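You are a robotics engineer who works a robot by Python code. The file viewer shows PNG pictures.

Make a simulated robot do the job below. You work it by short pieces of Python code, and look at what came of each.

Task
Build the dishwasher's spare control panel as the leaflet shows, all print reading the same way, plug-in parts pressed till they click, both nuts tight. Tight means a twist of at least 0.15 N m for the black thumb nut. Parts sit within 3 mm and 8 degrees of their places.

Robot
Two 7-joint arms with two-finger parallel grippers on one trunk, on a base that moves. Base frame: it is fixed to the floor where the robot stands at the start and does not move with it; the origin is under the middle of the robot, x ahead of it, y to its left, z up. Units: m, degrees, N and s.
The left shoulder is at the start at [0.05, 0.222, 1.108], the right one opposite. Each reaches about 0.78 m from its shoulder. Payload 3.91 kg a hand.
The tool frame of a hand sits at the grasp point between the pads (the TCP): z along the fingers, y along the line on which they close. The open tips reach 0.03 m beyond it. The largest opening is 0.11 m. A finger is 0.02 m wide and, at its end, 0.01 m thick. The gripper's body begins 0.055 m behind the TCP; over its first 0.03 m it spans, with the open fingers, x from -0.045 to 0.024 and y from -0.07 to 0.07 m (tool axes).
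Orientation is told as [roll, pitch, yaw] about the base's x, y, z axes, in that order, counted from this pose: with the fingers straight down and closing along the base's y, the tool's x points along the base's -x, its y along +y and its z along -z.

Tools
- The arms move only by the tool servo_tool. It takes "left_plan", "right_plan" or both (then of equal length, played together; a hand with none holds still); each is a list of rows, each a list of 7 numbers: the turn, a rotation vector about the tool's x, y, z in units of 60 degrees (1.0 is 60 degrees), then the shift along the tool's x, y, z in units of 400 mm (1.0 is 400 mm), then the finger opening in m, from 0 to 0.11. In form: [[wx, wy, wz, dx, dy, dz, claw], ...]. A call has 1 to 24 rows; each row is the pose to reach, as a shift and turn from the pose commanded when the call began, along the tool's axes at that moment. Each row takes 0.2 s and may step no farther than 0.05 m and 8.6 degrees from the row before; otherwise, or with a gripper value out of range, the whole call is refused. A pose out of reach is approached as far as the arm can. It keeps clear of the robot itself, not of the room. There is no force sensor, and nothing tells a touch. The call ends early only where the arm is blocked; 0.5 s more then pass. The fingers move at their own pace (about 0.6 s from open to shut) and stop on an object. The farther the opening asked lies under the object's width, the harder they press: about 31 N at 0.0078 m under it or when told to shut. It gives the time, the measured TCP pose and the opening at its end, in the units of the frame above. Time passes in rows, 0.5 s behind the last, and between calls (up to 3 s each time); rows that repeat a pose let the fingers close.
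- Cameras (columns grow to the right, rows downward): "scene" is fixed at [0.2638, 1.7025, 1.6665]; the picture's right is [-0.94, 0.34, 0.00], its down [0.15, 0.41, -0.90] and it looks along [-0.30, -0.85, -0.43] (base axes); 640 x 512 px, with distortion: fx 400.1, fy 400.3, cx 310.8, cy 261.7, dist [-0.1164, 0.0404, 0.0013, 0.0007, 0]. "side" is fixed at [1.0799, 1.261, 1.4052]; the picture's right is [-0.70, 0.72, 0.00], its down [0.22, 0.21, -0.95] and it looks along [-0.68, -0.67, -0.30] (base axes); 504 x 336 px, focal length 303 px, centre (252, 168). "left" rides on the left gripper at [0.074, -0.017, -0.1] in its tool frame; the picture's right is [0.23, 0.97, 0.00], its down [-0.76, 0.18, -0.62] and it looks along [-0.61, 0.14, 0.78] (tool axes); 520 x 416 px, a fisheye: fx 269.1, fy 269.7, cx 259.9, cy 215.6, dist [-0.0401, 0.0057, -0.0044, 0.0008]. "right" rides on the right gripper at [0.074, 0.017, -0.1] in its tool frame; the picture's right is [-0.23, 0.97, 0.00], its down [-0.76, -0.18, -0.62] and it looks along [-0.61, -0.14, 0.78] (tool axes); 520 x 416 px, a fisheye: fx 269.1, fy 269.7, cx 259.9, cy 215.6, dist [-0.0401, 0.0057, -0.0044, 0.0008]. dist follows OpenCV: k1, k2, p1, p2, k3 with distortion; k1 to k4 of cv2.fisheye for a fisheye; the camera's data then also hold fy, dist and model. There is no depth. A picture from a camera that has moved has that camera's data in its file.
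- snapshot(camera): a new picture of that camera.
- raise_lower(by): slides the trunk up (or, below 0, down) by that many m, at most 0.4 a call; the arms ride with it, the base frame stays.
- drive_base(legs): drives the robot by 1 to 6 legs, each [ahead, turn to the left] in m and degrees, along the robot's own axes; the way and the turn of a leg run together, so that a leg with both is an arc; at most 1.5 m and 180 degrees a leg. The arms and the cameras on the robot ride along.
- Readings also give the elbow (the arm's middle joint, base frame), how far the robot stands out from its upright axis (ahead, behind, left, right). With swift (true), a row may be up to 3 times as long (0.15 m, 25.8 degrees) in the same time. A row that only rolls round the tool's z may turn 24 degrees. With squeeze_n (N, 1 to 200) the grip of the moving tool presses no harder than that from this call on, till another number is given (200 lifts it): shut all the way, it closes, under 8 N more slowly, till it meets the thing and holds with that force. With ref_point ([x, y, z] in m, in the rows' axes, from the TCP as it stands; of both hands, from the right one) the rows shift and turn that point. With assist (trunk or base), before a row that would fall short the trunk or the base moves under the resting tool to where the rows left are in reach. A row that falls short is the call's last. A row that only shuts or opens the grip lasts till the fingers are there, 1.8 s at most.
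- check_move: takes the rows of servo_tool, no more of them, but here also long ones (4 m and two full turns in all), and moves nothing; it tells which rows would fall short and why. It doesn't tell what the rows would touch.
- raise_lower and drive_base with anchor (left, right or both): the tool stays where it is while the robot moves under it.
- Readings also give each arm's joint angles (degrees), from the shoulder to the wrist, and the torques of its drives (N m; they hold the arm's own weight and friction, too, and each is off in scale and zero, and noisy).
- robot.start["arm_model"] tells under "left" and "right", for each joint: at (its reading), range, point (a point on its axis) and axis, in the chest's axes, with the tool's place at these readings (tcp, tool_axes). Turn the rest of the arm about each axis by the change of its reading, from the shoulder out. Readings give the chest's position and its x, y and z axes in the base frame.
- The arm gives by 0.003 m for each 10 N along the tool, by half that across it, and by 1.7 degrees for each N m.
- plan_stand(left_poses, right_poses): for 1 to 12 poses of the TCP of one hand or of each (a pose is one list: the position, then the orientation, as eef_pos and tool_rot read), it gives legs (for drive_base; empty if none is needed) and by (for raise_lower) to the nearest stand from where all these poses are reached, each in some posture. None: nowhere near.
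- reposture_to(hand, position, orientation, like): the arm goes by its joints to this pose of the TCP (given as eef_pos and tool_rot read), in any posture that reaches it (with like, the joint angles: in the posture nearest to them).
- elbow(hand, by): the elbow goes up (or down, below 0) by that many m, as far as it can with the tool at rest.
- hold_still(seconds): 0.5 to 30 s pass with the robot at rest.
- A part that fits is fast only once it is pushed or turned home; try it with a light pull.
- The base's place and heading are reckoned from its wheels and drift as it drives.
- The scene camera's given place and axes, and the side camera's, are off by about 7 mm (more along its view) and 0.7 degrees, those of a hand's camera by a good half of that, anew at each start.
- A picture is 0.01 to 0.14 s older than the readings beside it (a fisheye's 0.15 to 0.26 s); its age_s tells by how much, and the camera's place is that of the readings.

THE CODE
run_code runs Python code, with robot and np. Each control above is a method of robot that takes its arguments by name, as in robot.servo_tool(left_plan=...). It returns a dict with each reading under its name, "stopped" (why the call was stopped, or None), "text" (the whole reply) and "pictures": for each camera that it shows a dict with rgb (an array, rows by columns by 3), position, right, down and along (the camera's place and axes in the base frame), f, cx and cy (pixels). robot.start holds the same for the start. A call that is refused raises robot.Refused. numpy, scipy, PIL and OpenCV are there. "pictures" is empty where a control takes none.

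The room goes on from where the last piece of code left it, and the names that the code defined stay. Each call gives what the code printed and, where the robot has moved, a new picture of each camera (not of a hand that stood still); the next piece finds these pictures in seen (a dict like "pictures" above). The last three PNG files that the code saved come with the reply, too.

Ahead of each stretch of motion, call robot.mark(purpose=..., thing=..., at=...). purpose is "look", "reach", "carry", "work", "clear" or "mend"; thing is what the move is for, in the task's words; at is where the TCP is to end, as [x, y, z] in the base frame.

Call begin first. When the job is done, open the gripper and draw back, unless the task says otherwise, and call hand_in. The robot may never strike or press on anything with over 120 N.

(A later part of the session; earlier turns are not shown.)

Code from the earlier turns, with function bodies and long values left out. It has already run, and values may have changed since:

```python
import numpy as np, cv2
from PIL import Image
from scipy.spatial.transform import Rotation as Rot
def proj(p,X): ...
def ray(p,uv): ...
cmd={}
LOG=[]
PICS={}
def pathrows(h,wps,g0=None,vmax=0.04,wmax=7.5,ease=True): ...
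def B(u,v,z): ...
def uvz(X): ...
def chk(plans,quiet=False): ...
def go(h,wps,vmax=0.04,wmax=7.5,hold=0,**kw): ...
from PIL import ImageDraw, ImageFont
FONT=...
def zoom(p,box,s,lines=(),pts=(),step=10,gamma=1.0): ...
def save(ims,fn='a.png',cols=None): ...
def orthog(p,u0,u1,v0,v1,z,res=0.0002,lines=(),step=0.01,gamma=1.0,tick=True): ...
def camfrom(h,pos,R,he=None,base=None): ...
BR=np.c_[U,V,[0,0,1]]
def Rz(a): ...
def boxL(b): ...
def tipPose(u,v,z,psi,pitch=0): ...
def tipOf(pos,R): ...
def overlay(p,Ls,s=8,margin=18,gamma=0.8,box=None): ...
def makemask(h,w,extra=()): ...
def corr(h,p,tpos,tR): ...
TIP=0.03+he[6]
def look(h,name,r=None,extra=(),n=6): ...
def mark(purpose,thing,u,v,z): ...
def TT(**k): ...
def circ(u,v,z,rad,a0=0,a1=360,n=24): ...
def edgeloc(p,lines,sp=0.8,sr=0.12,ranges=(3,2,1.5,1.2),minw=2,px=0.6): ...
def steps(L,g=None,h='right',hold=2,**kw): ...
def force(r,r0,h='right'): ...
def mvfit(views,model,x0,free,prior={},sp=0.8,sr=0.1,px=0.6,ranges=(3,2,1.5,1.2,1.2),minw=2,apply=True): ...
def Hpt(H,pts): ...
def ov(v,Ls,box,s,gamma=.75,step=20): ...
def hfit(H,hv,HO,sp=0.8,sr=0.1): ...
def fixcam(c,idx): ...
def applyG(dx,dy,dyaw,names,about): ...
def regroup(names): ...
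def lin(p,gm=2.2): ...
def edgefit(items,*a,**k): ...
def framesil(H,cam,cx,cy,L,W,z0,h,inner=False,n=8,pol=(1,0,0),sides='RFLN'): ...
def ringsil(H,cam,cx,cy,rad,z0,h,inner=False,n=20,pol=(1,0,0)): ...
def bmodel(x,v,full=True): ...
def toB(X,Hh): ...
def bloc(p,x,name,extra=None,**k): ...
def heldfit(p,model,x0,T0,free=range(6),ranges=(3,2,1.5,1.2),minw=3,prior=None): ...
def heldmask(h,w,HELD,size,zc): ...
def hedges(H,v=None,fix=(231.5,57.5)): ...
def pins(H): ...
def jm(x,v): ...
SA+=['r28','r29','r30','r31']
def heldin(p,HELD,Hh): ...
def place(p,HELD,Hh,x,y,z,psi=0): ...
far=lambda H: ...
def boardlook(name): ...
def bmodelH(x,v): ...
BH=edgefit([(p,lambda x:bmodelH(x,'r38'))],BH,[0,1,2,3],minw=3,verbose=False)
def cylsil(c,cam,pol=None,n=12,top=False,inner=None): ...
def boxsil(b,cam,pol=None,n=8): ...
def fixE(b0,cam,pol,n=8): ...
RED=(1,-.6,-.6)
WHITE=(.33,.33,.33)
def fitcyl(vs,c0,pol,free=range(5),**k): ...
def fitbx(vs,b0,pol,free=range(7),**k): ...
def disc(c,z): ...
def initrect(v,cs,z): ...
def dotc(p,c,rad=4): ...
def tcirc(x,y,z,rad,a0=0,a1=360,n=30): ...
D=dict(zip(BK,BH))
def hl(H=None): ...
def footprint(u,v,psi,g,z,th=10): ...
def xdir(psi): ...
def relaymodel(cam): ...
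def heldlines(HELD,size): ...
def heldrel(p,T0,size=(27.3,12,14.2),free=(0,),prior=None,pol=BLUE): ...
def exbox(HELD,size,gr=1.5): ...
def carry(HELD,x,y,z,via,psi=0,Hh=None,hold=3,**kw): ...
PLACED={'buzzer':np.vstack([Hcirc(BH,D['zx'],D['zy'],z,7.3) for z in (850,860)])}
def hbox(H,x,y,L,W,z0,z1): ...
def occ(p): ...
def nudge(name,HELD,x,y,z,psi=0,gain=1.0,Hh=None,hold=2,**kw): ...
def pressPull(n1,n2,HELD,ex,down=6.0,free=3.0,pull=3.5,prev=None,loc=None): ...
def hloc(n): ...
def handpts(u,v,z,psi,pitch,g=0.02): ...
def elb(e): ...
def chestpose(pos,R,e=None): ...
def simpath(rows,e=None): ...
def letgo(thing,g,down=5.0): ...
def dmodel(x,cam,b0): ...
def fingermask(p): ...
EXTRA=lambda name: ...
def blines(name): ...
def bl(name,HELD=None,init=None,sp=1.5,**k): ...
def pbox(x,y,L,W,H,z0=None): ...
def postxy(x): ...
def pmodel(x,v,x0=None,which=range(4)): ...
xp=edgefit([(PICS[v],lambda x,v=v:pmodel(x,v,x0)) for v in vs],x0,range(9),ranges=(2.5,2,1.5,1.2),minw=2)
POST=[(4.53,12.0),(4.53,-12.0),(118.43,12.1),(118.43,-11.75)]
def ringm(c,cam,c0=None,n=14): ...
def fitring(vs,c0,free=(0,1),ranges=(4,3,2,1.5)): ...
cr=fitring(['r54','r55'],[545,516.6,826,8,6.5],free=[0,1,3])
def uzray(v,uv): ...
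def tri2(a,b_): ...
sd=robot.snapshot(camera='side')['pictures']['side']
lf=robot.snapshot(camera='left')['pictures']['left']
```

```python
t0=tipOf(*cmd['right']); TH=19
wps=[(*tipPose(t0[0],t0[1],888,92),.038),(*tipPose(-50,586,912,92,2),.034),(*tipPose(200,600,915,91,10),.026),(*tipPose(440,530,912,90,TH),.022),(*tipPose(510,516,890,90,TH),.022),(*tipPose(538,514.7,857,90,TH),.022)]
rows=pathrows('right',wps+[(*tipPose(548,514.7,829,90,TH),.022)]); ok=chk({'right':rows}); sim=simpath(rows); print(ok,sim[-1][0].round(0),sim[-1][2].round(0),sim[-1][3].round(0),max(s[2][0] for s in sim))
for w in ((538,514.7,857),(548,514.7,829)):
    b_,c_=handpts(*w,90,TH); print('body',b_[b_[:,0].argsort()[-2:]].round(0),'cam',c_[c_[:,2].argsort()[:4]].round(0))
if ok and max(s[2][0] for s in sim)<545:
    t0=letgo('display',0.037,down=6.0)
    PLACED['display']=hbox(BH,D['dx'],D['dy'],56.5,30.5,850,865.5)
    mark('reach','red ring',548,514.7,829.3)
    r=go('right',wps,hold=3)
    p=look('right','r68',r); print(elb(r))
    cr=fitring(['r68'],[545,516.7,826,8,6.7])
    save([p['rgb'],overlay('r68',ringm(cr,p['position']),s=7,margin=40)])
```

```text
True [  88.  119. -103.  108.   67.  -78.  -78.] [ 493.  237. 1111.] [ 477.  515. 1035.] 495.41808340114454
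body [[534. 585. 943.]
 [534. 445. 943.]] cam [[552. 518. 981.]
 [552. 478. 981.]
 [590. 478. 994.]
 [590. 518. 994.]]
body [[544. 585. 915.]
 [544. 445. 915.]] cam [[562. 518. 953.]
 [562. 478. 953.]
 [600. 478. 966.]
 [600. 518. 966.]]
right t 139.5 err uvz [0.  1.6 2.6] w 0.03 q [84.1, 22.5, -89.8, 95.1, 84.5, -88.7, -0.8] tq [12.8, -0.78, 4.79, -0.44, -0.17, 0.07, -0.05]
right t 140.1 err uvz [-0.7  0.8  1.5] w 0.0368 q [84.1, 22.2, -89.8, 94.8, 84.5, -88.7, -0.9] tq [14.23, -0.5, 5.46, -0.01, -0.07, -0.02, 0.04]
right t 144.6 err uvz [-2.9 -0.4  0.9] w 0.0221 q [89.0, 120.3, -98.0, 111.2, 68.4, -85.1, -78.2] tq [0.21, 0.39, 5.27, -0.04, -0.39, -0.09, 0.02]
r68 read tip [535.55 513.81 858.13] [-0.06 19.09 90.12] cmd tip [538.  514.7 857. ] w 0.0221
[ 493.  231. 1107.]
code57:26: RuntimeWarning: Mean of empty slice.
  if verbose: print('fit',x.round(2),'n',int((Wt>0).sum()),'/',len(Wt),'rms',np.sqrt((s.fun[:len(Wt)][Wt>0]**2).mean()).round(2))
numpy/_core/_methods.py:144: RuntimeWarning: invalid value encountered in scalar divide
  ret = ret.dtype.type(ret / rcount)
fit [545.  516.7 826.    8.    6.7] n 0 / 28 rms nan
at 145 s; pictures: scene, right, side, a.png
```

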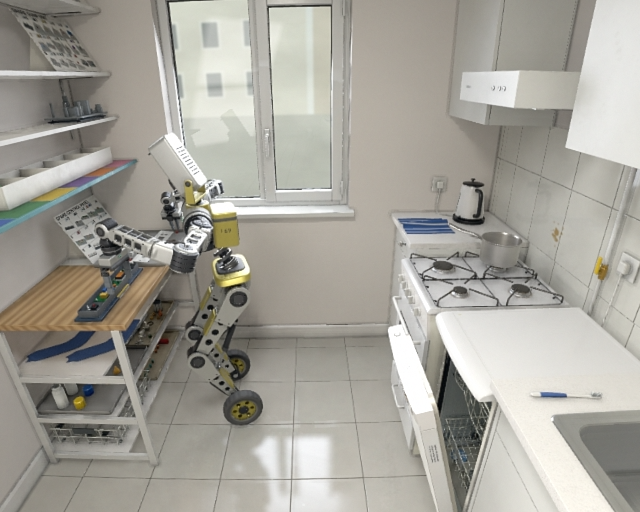

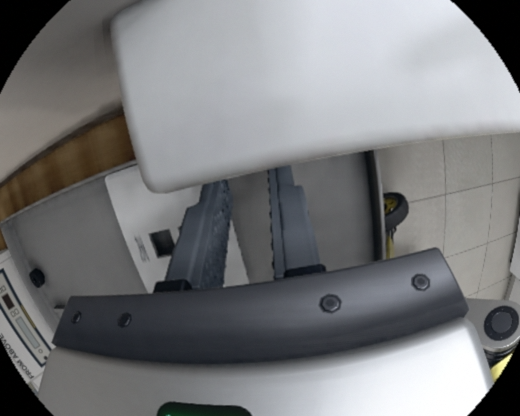

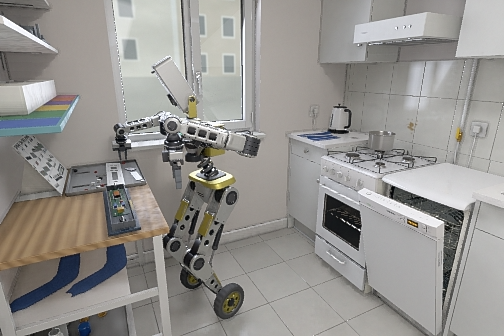

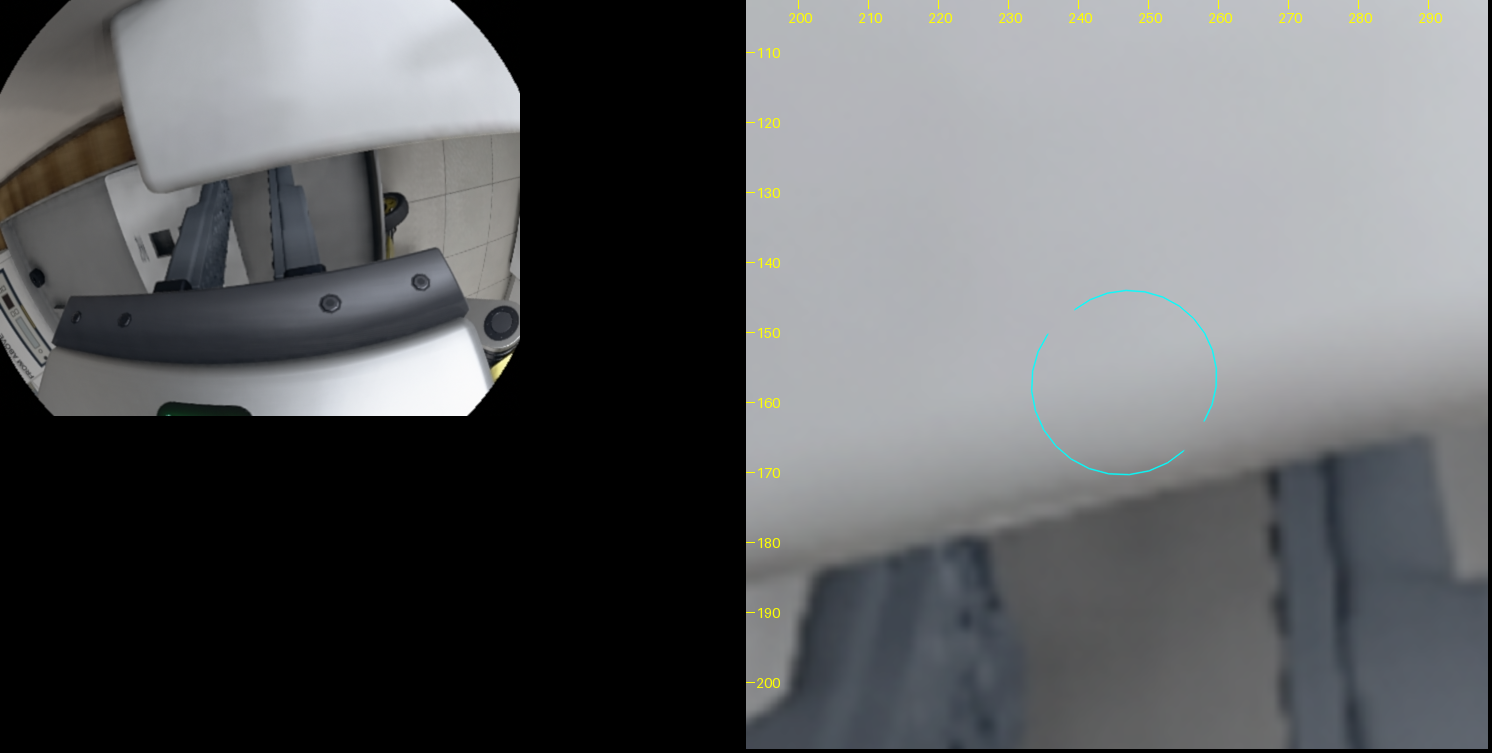

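```python
def Pframe(x):  # u,v,z,psi,tilt,pitch
    return np.array(x[:3]),Rz(x[3])@Rot.from_euler('y',x[5],degrees=True).as_matrix()@Rot.from_euler('x',x[4],degrees=True).as_matrix()
def Ppt(x,pts):
    o,R=Pframe(x); return ((np.atleast_2d(np.array(pts,float))@R.T+o)/1e3)@BR.T
def orthoP(v,x,x0,x1,y0,y1,res=0.3,gamma=1.0,z=0,lines=()):
    p=PICS[v]; W,H=int((x1-x0)/res),int((y1-y0)/res); xx,yy=np.meshgrid(x0+np.arange(W)*res,y1-np.arange(H)*res)
    X=Ppt(x,np.c_[xx.ravel(),yy.ravel(),np.full(W*H,z)]); uv=proj(p,X).astype(np.float32)
    src=(255*(p['rgb']/255.)**gamma).astype(np.uint8)
    im=cv2.remap(src,uv[:,0].reshape(H,W),uv[:,1].reshape(H,W),cv2.INTER_CUBIC)
    I=Image.fromarray(im); d=ImageDraw.Draw(I)
    for a in np.arange(np.ceil(x0/20)*20,x1,20): X=(a-x0)/res; d.line([(X,0),(X,8)],fill='red'); d.text((X-12,9),'%d'%a,fill='red',font=FONT)
    for a in np.arange(np.ceil(y0/20)*20,y1,20): Y=(y1-a)/res; d.line([(0,Y),(8,Y)],fill='red'); d.text((10,Y-8),'%d'%a,fill='red',font=FONT)
    return np.array(I)
PL=np.array([340,579,833.3,0,6.2,0])
print(SA)
save([orthoP(v,PL,-240,240,-55,55,res=0.27) for v in ('r4','r5','r6b','r61')],cols=1)
```

```text
['r25', 'r26', 'r27', 'r28', 'r29', 'r30', 'r31', 'r32', 'r33', 'r34', 'r35', 'r36', 'r37', 'r38', 'r39']
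at 145 s; pictures: a.png
```

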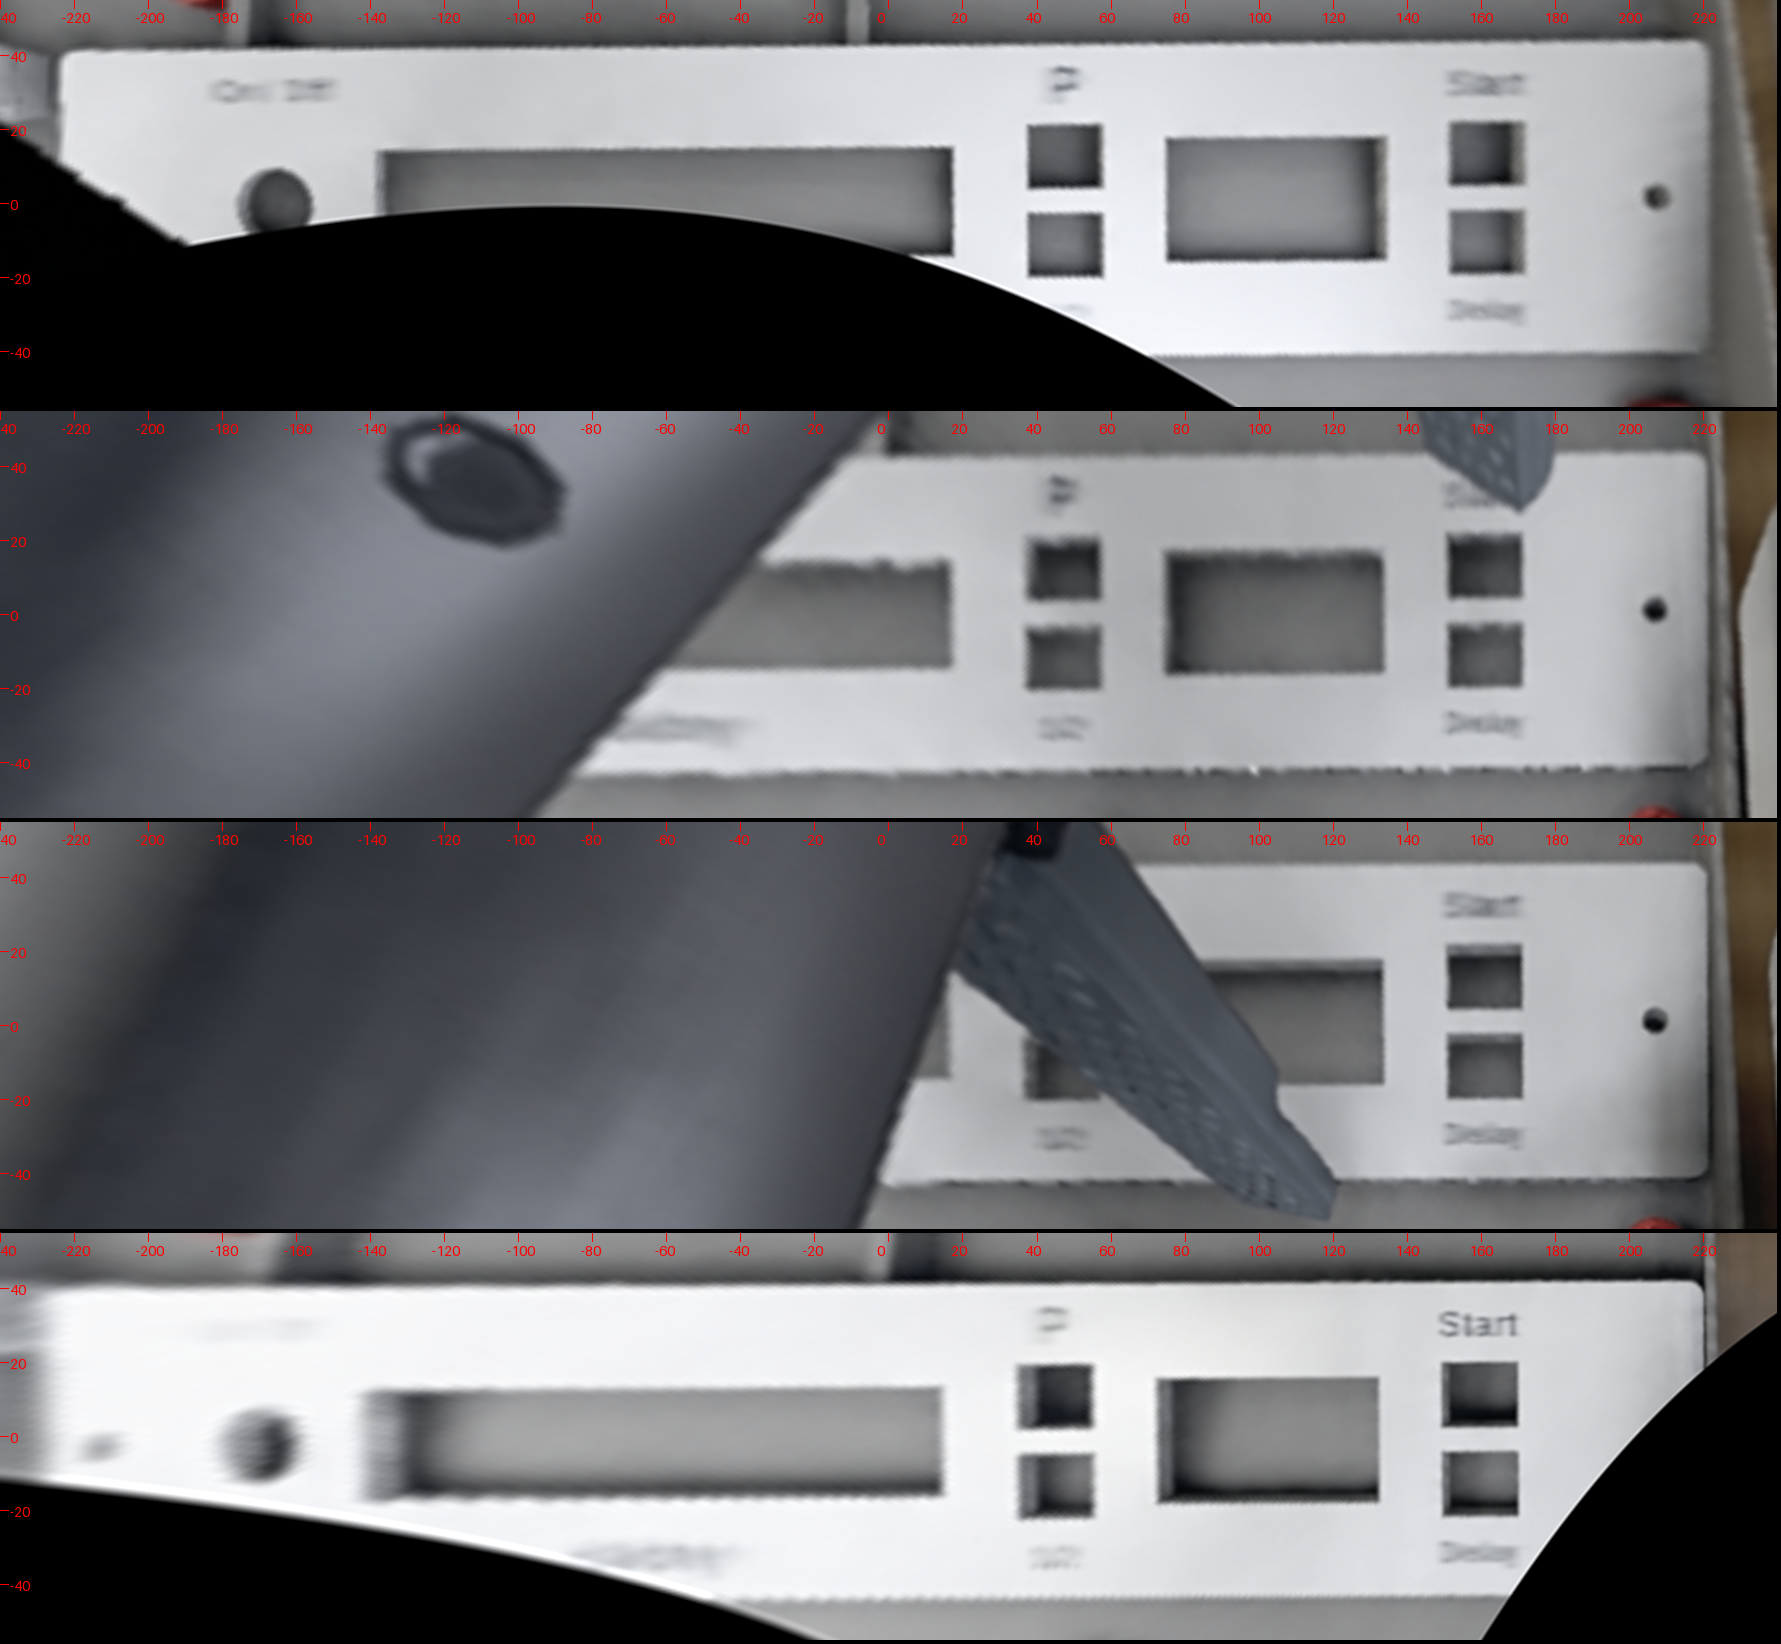

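```python
PKY=['u','v','z','psi','tilt','pitch','L','W','l0','l1','ly','s0','s1','sy','q1','q2','qy','qL','qW','rx','rr','hx','hr']
PX=np.array([339.5,579.5,833.3,0.3,6.2,0,443,84.5,-138,17.5,14.5,75,134,16.8,47.6,161.5,12,20.5,17.3,-166,10,207.4,3.3])
def plines(x,cam,x0=None,allw=0.25,holes=True):
    """occluding edges of the plate; white lies to the left of each line's direction"""
    x0=x if x0 is None else x0
    d=dict(zip(PKY,x)); d0=dict(zip(PKY,x0)); o,R=Pframe(x0); c=(uvz(cam)*1e3-o)@R; out=[]
    def rects(d):
        Rs=[(0,0,d['L'],d['W'],False)]
        if holes: Rs+=[((d['l0']+d['l1'])/2,0,d['l1']-d['l0'],2*d['ly'],True),((d['s0']+d['s1'])/2,0,d['s1']-d['s0'],2*d['sy'],True)]+[(d[q],s*d['qy'],d['qL'],d['qW'],True) for q in('q1','q2') for s in(1,-1)]
        return Rs
    for (cx,cy,L,W,inner),(cx0,cy0,L0,W0,_) in zip(rects(d),rects(d0)):
        for a,b_,nrm in(((1,-1),(1,1),(1,0)),((1,1),(-1,1),(0,1)),((-1,1),(-1,-1),(-1,0)),((-1,-1),(1,-1),(0,-1))):
            nrm=np.array(nrm); dist=((c[:2]-[cx0,cy0])@nrm-abs(nrm@[L0/2,W0/2]))*(-1 if inner else 1)
            if dist/c[2]>allw: continue
            A=np.array(a)*[L/2,W/2]+[cx,cy]; B_=np.array(b_)*[L/2,W/2]+[cx,cy]; ln=np.linalg.norm((np.array(a)-b_)*[L0/2,W0/2]); t=min(.25,(3 if inner else 6)/ln)
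            s=np.linspace(t,1-t,max(4,int(ln/5)))[:,None]
            out.append((Ppt(x,np.c_[A+s*(B_-A),np.zeros(len(s))]),np.array(WHITE)*(1 if inner else -1)))
    if holes:
        for cx,cx0,rr in((d['rx'],d0['rx'],d['rr']),(d['hx'],d0['hx'],d['hr']),(-d['hx'],-d0['hx'],d['hr'])):
            a0=np.arctan2(c[1],c[0]-cx0); a=a0+np.radians(np.linspace(-100,100,9))
            out.append((Ppt(x,np.c_[cx+rr*np.cos(a),rr*np.sin(a),np.zeros(9)]),np.array(WHITE)))
    return out
for v in ('r4','r5','r6b','r7'):
    if v in PICS and 'mask' not in PICS[v]: print(v,'no mask')
vs=['r4','r5','r6b','r39','r40','r54','r55','r61','r62']
for v in vs:
    if 'read' not in PICS[v]: PICS[v]['read']=PICS[v]['pose']
PX0=PX.copy()
PX=mvfit(vs,lambda x,v:plines(x,PICS[v]['position'],PX0),PX0,range(len(PX0)),sp=1.0,ranges=(4,3,2,1.5,1.2),minw=3)
print(dict(zip(PKY,PX.round(2))))
save([ov(v,plines(PX,PICS[v]['position']),(0,0,520,300),1.7) for v in ('r55','r62','r39','r68')],cols=2)
```

```text
r5 no mask
x [ 339.05  578.66  834.19    0.26    6.62   -0.04  441.8    83.84 -134.18   17.6    14.88   74.57  134.24   16.89   47.58  161.25   11.96   20.55   17.62
 -165.46   10.12  207.02    3.5 ]
   r4 [-0.61  0.95  0.58  0.01  0.03 -0.1 ]
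   r5 [-0.27  0.65  0.58  0.07 -0.02 -0.04]
   r6b [-0.38  0.66  0.25 -0.03  0.01  0.05]
   r39 [-0.46  1.14  0.2   0.02  0.01 -0.03]
   r40 [-0.94 -0.78  0.46 -0.01  0.01  0.01]
   r54 [ 0.99 -0.75 -0.18 -0.    0.    0.01]
   r55 [ 0.22 -0.57  0.44 -0.01 -0.   -0.01]
   r61 [ 0.39 -0.29 -0.32 -0.01 -0.01 -0.02]
   r62 [ 0.61 -0.3  -1.57 -0.06 -0.03 -0.01]
{'u': np.float64(339.05), 'v': np.float64(578.66), 'z': np.float64(834.19), 'psi': np.float64(0.26), 'tilt': np.float64(6.62), 'pitch': np.float64(-0.04), 'L': np.float64(441.8), 'W': np.float64(83.84), 'l0': np.float64(-134.18), 'l1': np.float64(17.6), 'ly': np.float64(14.88), 's0': np.float64(74.57), 's1': np.float64(134.24), 'sy': np.float64(16.89), 'q1': np.float64(47.58), 'q2': np.float64(161.25), 'qy': np.float64(11.96), 'qL': np.float64(20.55), 'qW': np.float64(17.62), 'rx': np.float64(-165.46), 'rr': np.float64(10.12), 'hx': np.float64(207.02), 'hr': np.float64(3.5)}
at 145 s; pictures: a.png
```

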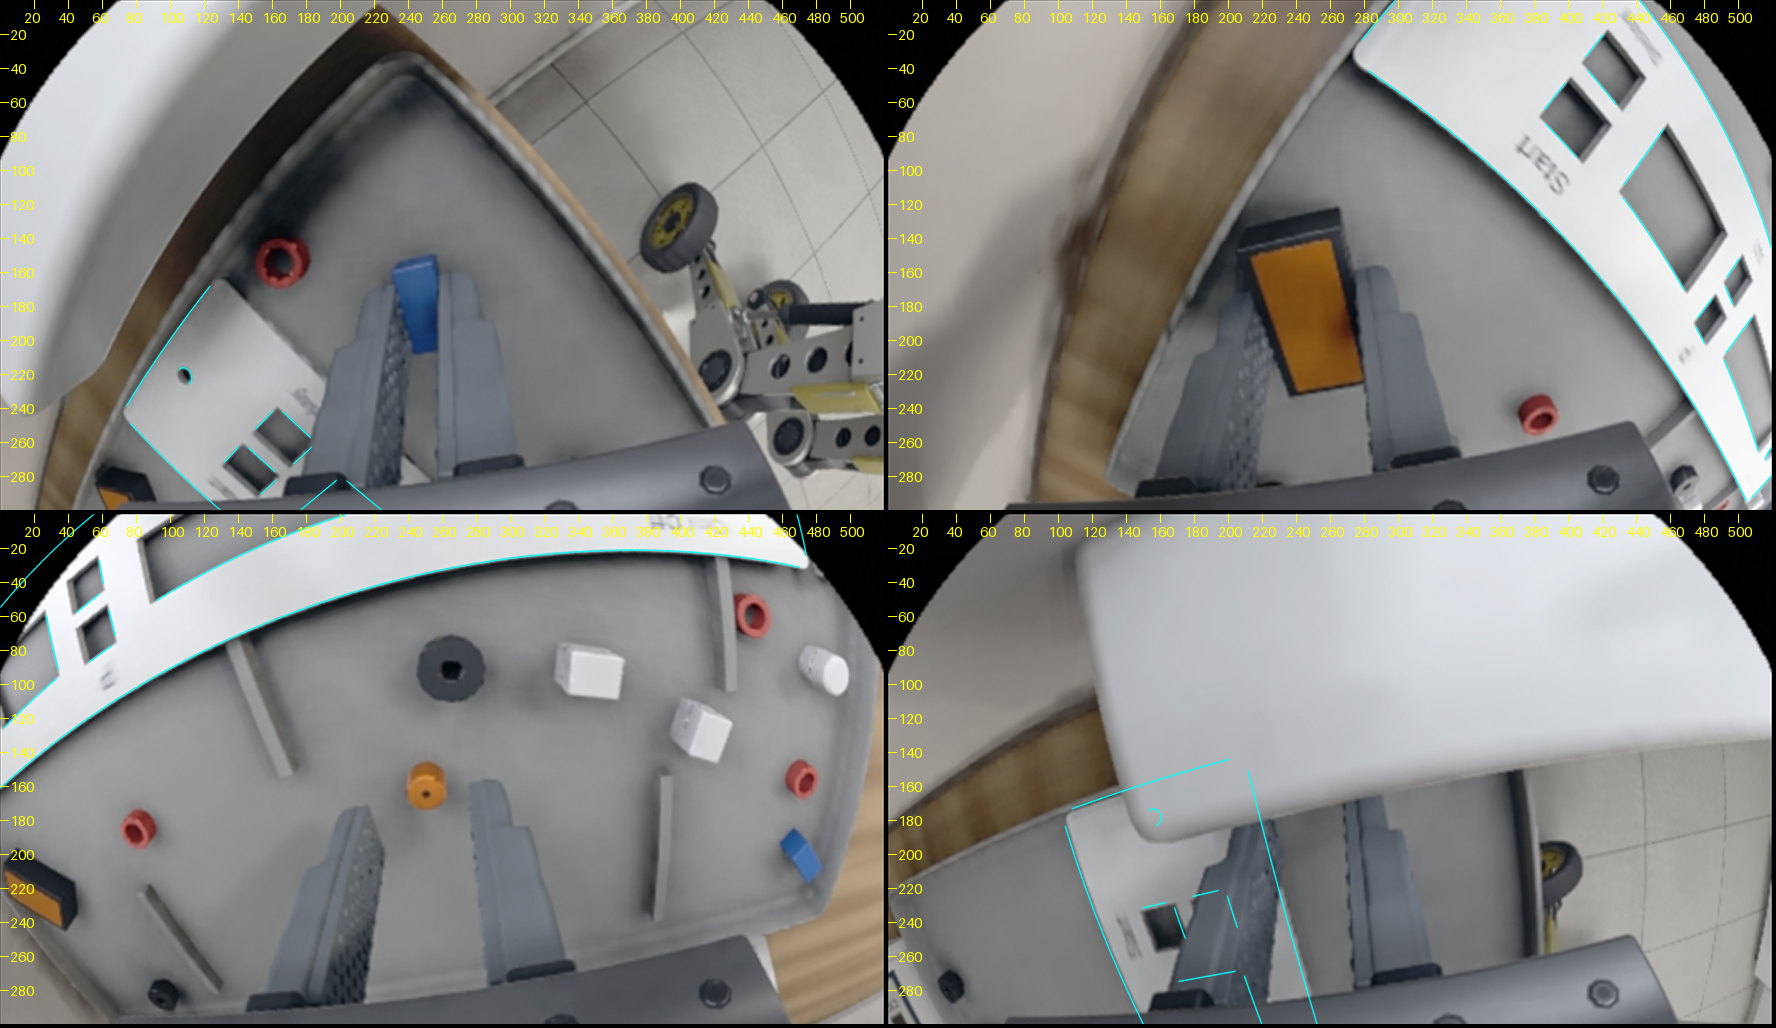

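```python
for v in ('r54','r55','r5','r6b'):
    if 'mask' not in PICS[v]: PICS[v]['mask']=makemask('right',PICS[v]['w'])
    fitring([v],[545,516.7,826,8,6.7])
cr=fitring(['r54','r55'],[545,516.7,826,8,6.7])
p=PICS['r68']
cv2.fillPoly(p['mask'],[np.array([(100,0),(100,60),(128,175),(150,200),(175,197),(375,155),(520,140),(520,0)])],0)
edgeloc(p,plines(PX,p['position']),sp=1.5,minw=3,ranges=(3,2,1.5,1.2))
print('plate near edge',(uvz(Ppt(PX,[(206,-PX[7]/2,0),(206,-PX[7]/2,-3.2)]))*1e3).round(1))
save([ov('r68',plines(PX,p['position']),(90,140,290,300),6)])
```

```text
fit [545.61 517.83 826.     8.     6.7 ] n 23 / 28 rms 0.38
fit [545.09 517.04 826.     8.     6.7 ] n 15 / 28 rms 0.24
Traceback (most recent call last):
  File "code131", line 2, in <module>
    if 'mask' not in PICS[v]: PICS[v]['mask']=makemask('right',PICS[v]['w'])
                                                               ~~~~~~~^^^^^
KeyError: 'w'
at 145 s; pictures: none, as the robot has not moved
```

```python
cr=fitring(['r54','r55'],[545,516.7,826,8,6.7])
fitring(['r6b'],[545,516.7,826,8,6.7])
p=PICS['r68']
cv2.fillPoly(p['mask'],[np.array([(100,0),(100,60),(128,175),(150,200),(175,197),(375,155),(520,140),(520,0)])],0)
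edgeloc(p,plines(PX,p['position']),sp=1.5,minw=3,ranges=(3,2,1.5,1.2))
print('plate near edge',(uvz(Ppt(PX,[(206,-PX[7]/2,0),(206,-PX[7]/2,-3.2)]))*1e3).round(1))
save([ov('r68',plines(PX,p['position']),(90,140,290,300),5),overlay('r55',ringm(cr,PICS['r55']['position'])+[Ppt(PX,[(x,-PX[7]/2,0) for x in range(180,221,5)])],s=8,margin=10,gamma=.6)])
```

```text
fit [545.1  517.06 826.     8.     6.7 ] n 37 / 56 rms 0.35
fit [545.38 516.89 826.     8.     6.7 ] n 19 / 28 rms 0.27
fit [ 0.74 -1.52  0.36 -0.   -0.   -0.03] n 33 / 319 rms 0.11
  tip [536.72 515.03 858.49] [-0.06 19.09 90.09]
plate near edge [[545.2 537.9 829.5]
 [545.2 538.3 826.3]]
at 145 s; pictures: none, as the robot has not moved
```

```python
rfree=LOG[-1][1]
pos,R=corr('right',p,*tipPose(548.0,515.4,829.4,90,TH))
r=go('right',[(pos,R,0.022)],vmax=0.01,hold=2)
p=look('right','r69',r); print(force(r,rfree))
save([p['rgb'],ov('r69',plines(PX,p['position']),(40,140,290,300),5)])
```

```text
right t 146.1 err uvz [-1.2  0.   1.6] w 0.0221 q [87.9, 119.0, -103.1, 107.7, 67.2, -78.7, -78.1] tq [0.11, 0.03, 5.13, -0.68, -0.38, -0.06, -0.03]
r69 read tip [547.99 515.08 829.27] [-0.1  19.12 90.06] cmd tip [549.28 515.07 827.91] w 0.0221
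[ 0.6  0.5 -1.3]
at 146 s; pictures: scene, right, side
```

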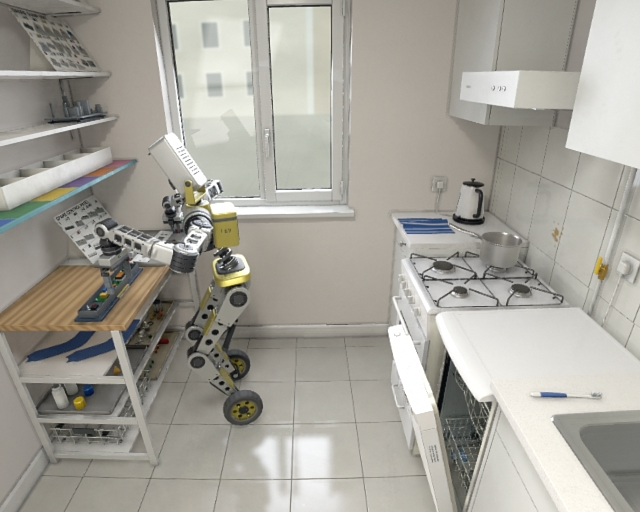

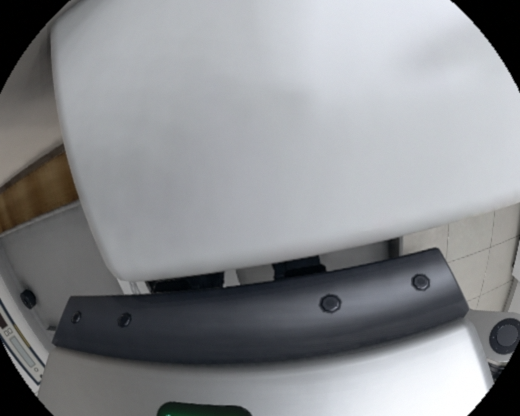

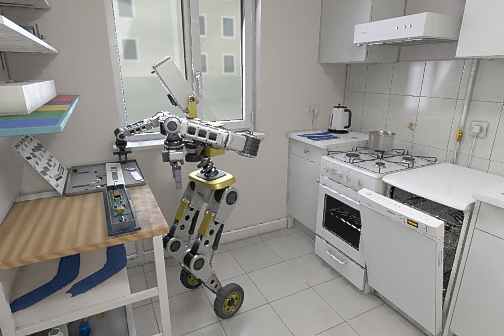

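```python
r=steps([(0,0,0)],g=0.0,hold=2)
print(r['right_grip_width'],force(r,rfree))
```

```text
right t 147.1 err uvz [-1.2  0.   1.6] w 0.0153 q [87.9, 119.0, -103.0, 107.7, 67.2, -78.7, -78.1] tq [0.57, 0.44, 5.2, -0.6, -0.38, -0.02, 0.02]
0.0153 [ 0.5  0.5 -0.6]
at 147 s; pictures: scene, right, side
```

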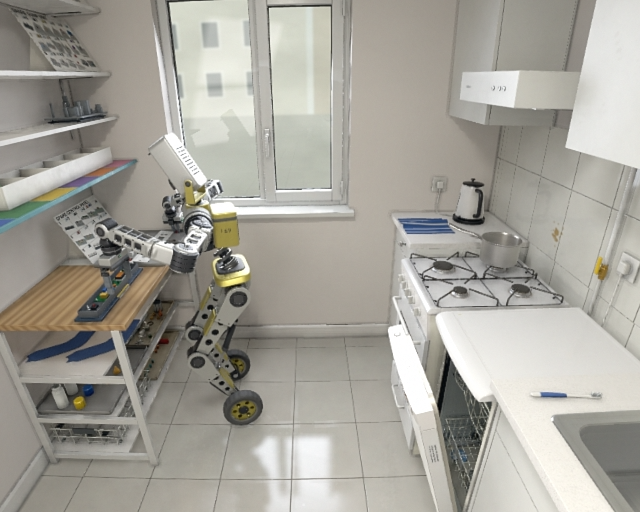

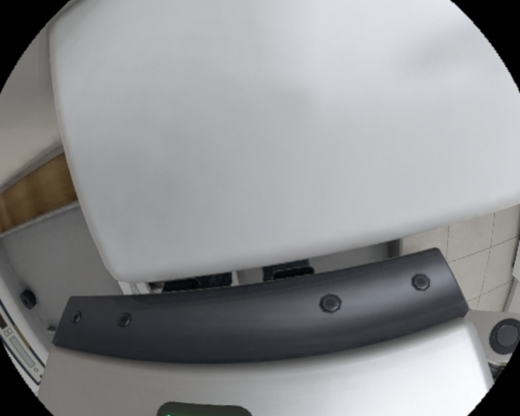

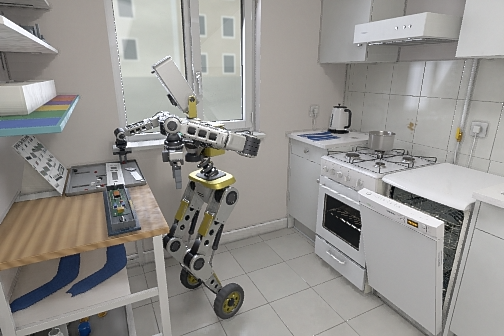

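```python
Rt=tipPose(0,0,0,90,TH)[1]
HG=(np.array([0,0,TIP])+Rt.T@B(-.003,0,-.0033),Rt.T@BR)
c=uvz(Hpt(BH,(*POST[2],0))[0])*1e3
mark('carry','red ring',c[0]+3,c[1],850)
r=carry(HG,*POST[2],867,[(539,515,856,90,TH),(510,516,890,90,TH),(440,530,912,90,TH),(200,600,915,91,TH),(0,597,910,92,TH)])
def exring(HELD,rad=10,h=8.5): return [np.vstack([circ(0,0,z,rad)@BR@HELD[1].T+HELD[0] for z in(-1.5,h)])]
ex=exring(HG)
p=look('right','r70',r,extra=ex); rfree=r
t=camfrom('right',np.zeros(3),np.eye(3),base=p)
def heldL(HELD,Ls): return [proj(t,(L[0] if isinstance(L,tuple) else L)@BR@HELD[1].T+HELD[0]) for L in Ls]
save([p['rgb'],zoom(p,(205,130,295,220),8,heldL(HG,[circ(0,0,0,8),circ(0,0,6.7,8),circ(0,0,6.7,5)]),gamma=.7)])
```

```text
right t 151.4 err uvz [0.9 1.4 0.8] w 0.0153 q [92.7, 19.6, -100.0, 90.2, 91.7, -99.8, -3.0] tq [14.42, 0.25, 4.92, -0.84, -0.02, -0.33, 0.01]
r70 read tip [-29.94 597.64 870.64] [-0.   18.98 91.81] cmd tip [-30.18 595.51 870.3 ] w 0.0153
at 151 s; pictures: scene, right, side, a.png
```

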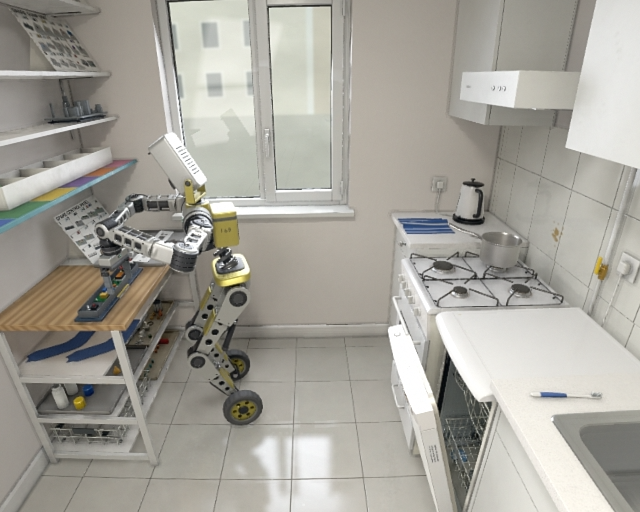

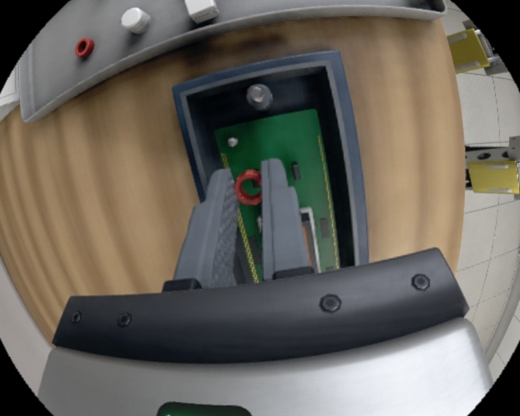

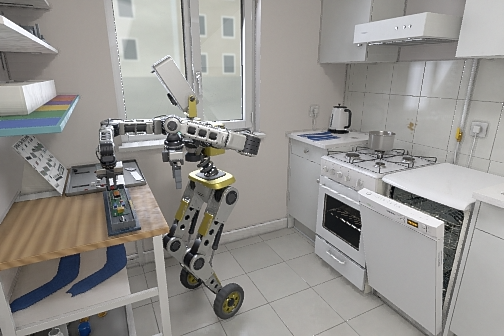

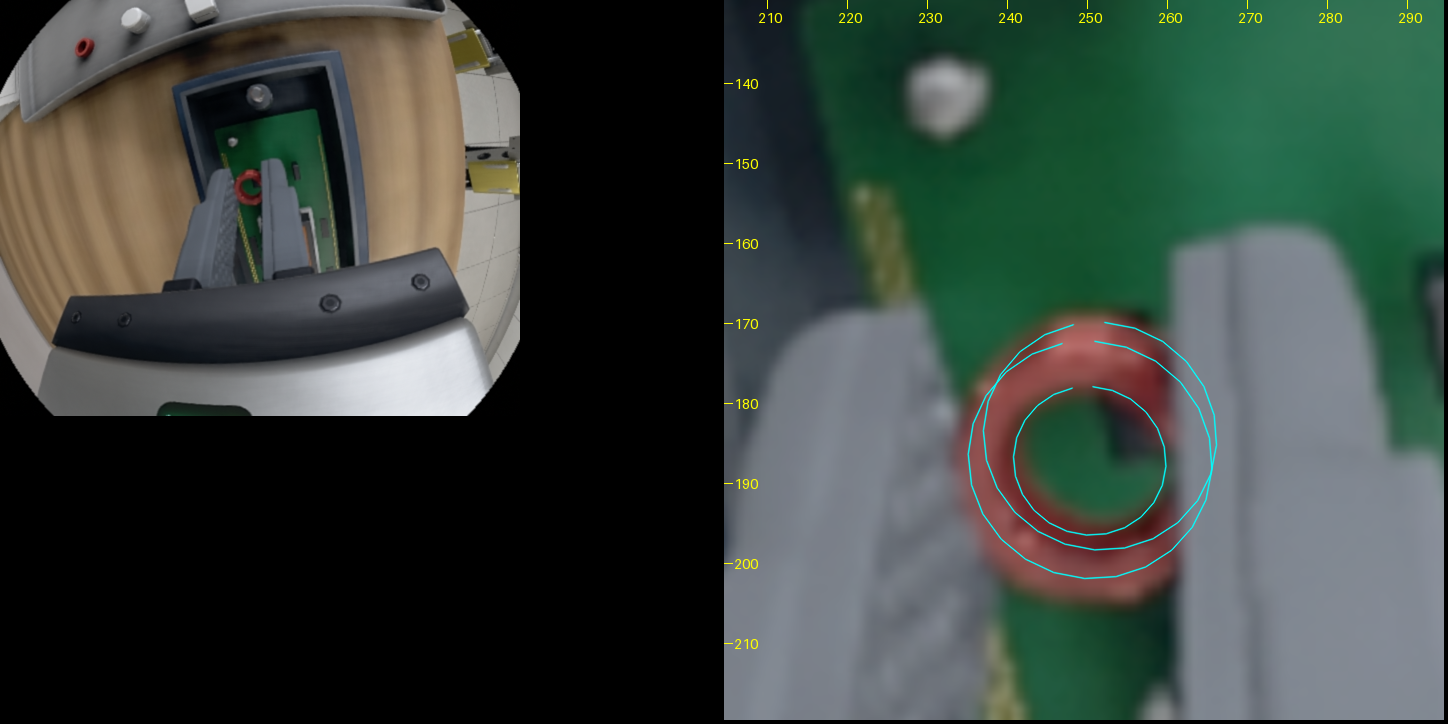

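```python
def ringfull(c,cam,c0=None,n=16):
    # c: u,v,z0,ro,h,ri : outer silhouette and the edge of the see-through hole
    c0=c if c0 is None else c0
    cc=uvz(cam)*1e3; a0=np.degrees(np.arctan2(cc[1]-c0[1],cc[0]-c0[0])); u,v,z0,ro,h,ri=c[:6]; po=np.array(RED)
    return [(circ(u,v,z0+h,ro,a0+95,a0+265,n),-po),(circ(u,v,z0,ro,a0-85,a0+85,n),-po),(circ(u,v,z0+h,ri,a0-65,a0+65,n//2),po),(circ(u,v,z0,ri,a0+115,a0+245,n//2),po)]
c0=np.array([105.9,719.9,826,8.2,6.8,5.3])
for vs in (['r47'],['r48']):
    edgefit([(PICS[v],lambda c,v=v:ringfull(c,PICS[v]['position'],c0)) for v in vs],c0,[0,1,3,4,5],minw=2,ranges=(3,2,1.5,1.2))
RG=np.array([0,0,0,8.3,6.8,5.3])
for fr in ((0,1),(0,1,2),(0,1,4),(0,1,2,4)):
    H_,Ls=heldfit(fingermask(p),lambda cam:ringfull(RG,cam),None,HG,free=fr,ranges=(4,3,2,1.5),minw=2); print(fr,(H_[0]*1e3).round(2))
H_,Ls=heldfit(fingermask(p),lambda cam:ringfull(RG,cam),None,HG,free=(0,1),ranges=(4,3,2,1.5),minw=2)
EXTRA=lambda name:pmodel(xp,name,which=FREEP)
FREEP=[0,1,3]
bl('r70',H_)
save([zoom(p,(225,160,275,215),12,Ls,gamma=.7),ov('r70',blines('r70')+boxL(pbox(*POST[2],8,3,15)),(200,90,360,280),4)])
```

```text
fit [105.33 720.25 826.     8.59   1.28   6.  ] n 48 / 48 rms 0.21
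fit [104.77 721.14 826.     8.87   0.4    6.06] n 48 / 48 rms 0.22
fit [-0.51  0.34  0.    0.    0.    0.  ] n 31 / 48 rms 0.35
(0, 1) [-4.4  -0.34 30.  ]
fit [ 0.41 -0.56  4.33  0.    0.    0.  ] n 29 / 48 rms 0.3
(0, 1, 2) [-2.11  0.56 26.21]
fit [-0.47  0.37  0.    0.    2.22  0.  ] n 31 / 48 rms 0.34
(0, 1, 4) [-4.36 -0.37 30.01]
fit [ 0.45 -0.66  4.88  0.    2.34  0.  ] n 30 / 48 rms 0.29
(0, 1, 2, 4) [-1.89  0.66 25.7 ]
fit [-0.51  0.34  0.    0.    0.    0.  ] n 31 / 48 rms 0.35
fit [-0.15  1.2  -0.33  0.01  0.01 -0.03] n 39 / 512 rms 0.29
  tip [-31.02 597.08 870.31] [ 0.01 18.98 91.78]
  held [117.13  14.05 867.01] [-0.01  0.02 -0.2 ]
at 151 s; pictures: a.png
```

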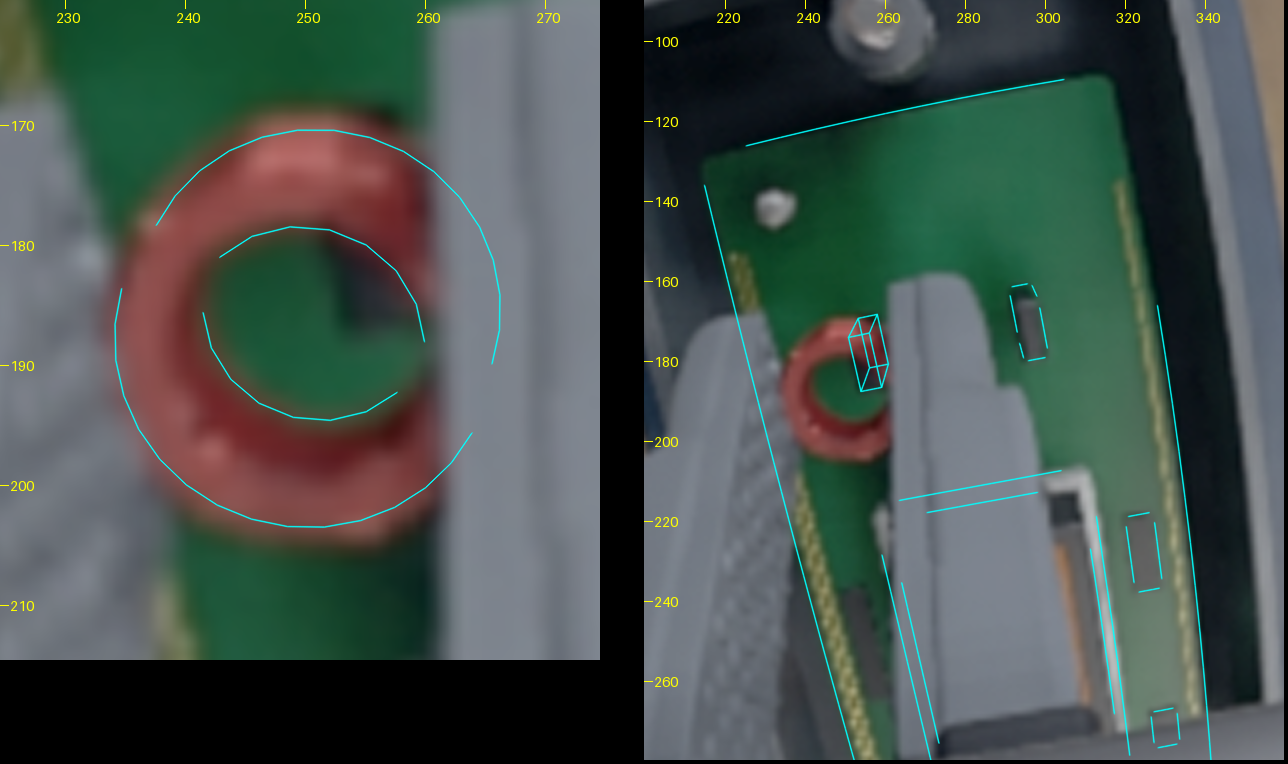

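```python
HG=(H_[0]*[1,0.5,1],H_[1])
r=nudge('r70',HG,*POST[2],863.0,gain=0.75); rfree=r
p=look('right','r71',r,extra=ex); bl('r71',HG)
save([ov('r71',boxL(pbox(*POST[2],8,3,15)),(225,160,275,215),12),zoom('r71',(225,160,275,215),12,gamma=.6)])
```

```text
right t 152.1 err uvz [-0.1  0.6  0.3] w 0.0153 q [92.4, 19.8, -100.2, 90.9, 91.3, -99.5, -3.0] tq [13.85, 0.13, 4.95, -1.09, -0.07, -0.25, -0.01]
r71 read tip [-29.04 595.44 866.85] [ 0.1  18.96 92.41] cmd tip [-29.15 594.22 866.29] w 0.0153
fit [-0.39  1.14 -0.49  0.    0.    0.  ] n 30 / 512 rms 0.26
  tip [-29.98 594.69 866.36] [ 0.1  18.96 92.41]
  held [118.08  11.41 863.06] [-0.1   0.04  0.4 ]
at 152 s; pictures: scene, right, side, a.png
```

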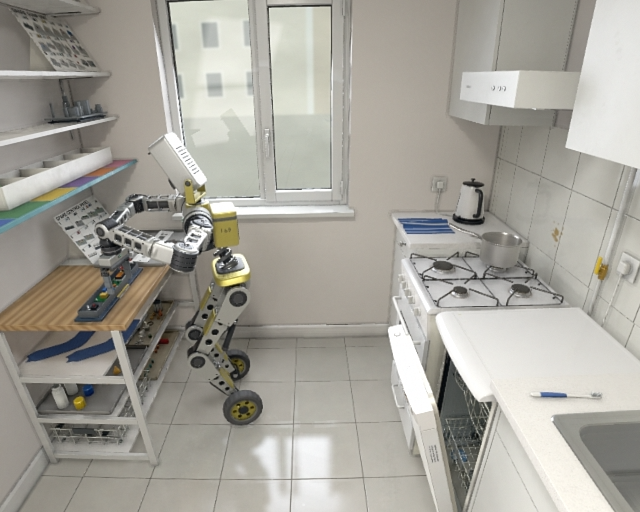

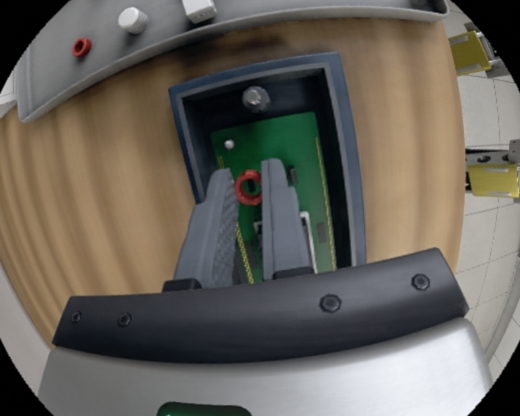

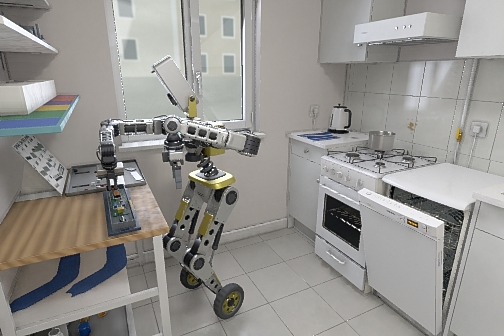

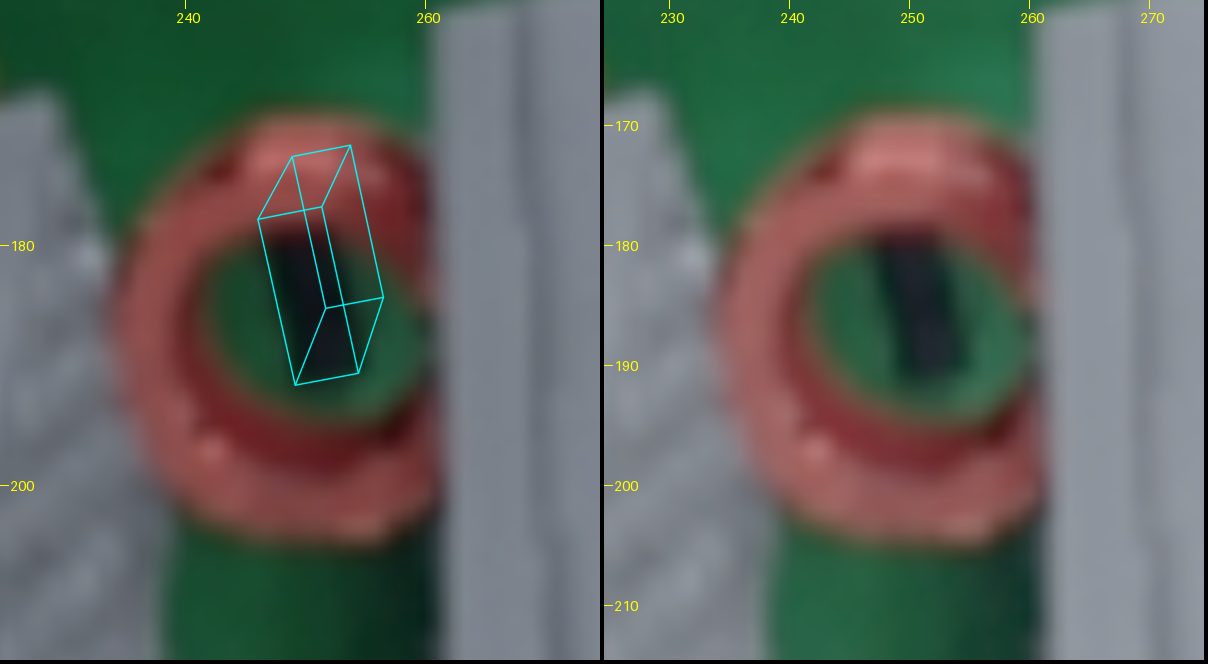

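```python
a=(.35,.5)
r=steps([(*a,-0.5),(*a,-2.5),(*a,-6),(*a,-10),(*a,-14),(*a,-16.3)],hold=2)
p=look('right','r72',r,extra=ex); bl('r72',HG); print(force(r,rfree))
save([p['rgb'],zoom('r72',(215,150,285,220),8,gamma=.6)])
```

```text
right t 153.8 err uvz [0.2 1.7 0.8] w 0.0153 q [91.2, 19.6, -101.9, 90.4, 90.2, -97.3, -3.0] tq [14.39, 0.1, 4.92, -0.71, 0.0, -0.33, 0.03]
r72 read tip [-28.41 596.16 851.23] [-0.   18.95 92.35] cmd tip [-28.8  594.72 849.99] w 0.0153
fit [-0.34  1.33 -0.67 -0.    0.    0.  ] n 20 / 512 rms 0.3
  tip [-29.55 595.38 850.56] [-0.   18.96 92.35]
  held [118.54  12.1  847.26] [0.   0.04 0.37]
[ 0.2 -0.5  1.2]
at 154 s; pictures: scene, right, side, a.png
```

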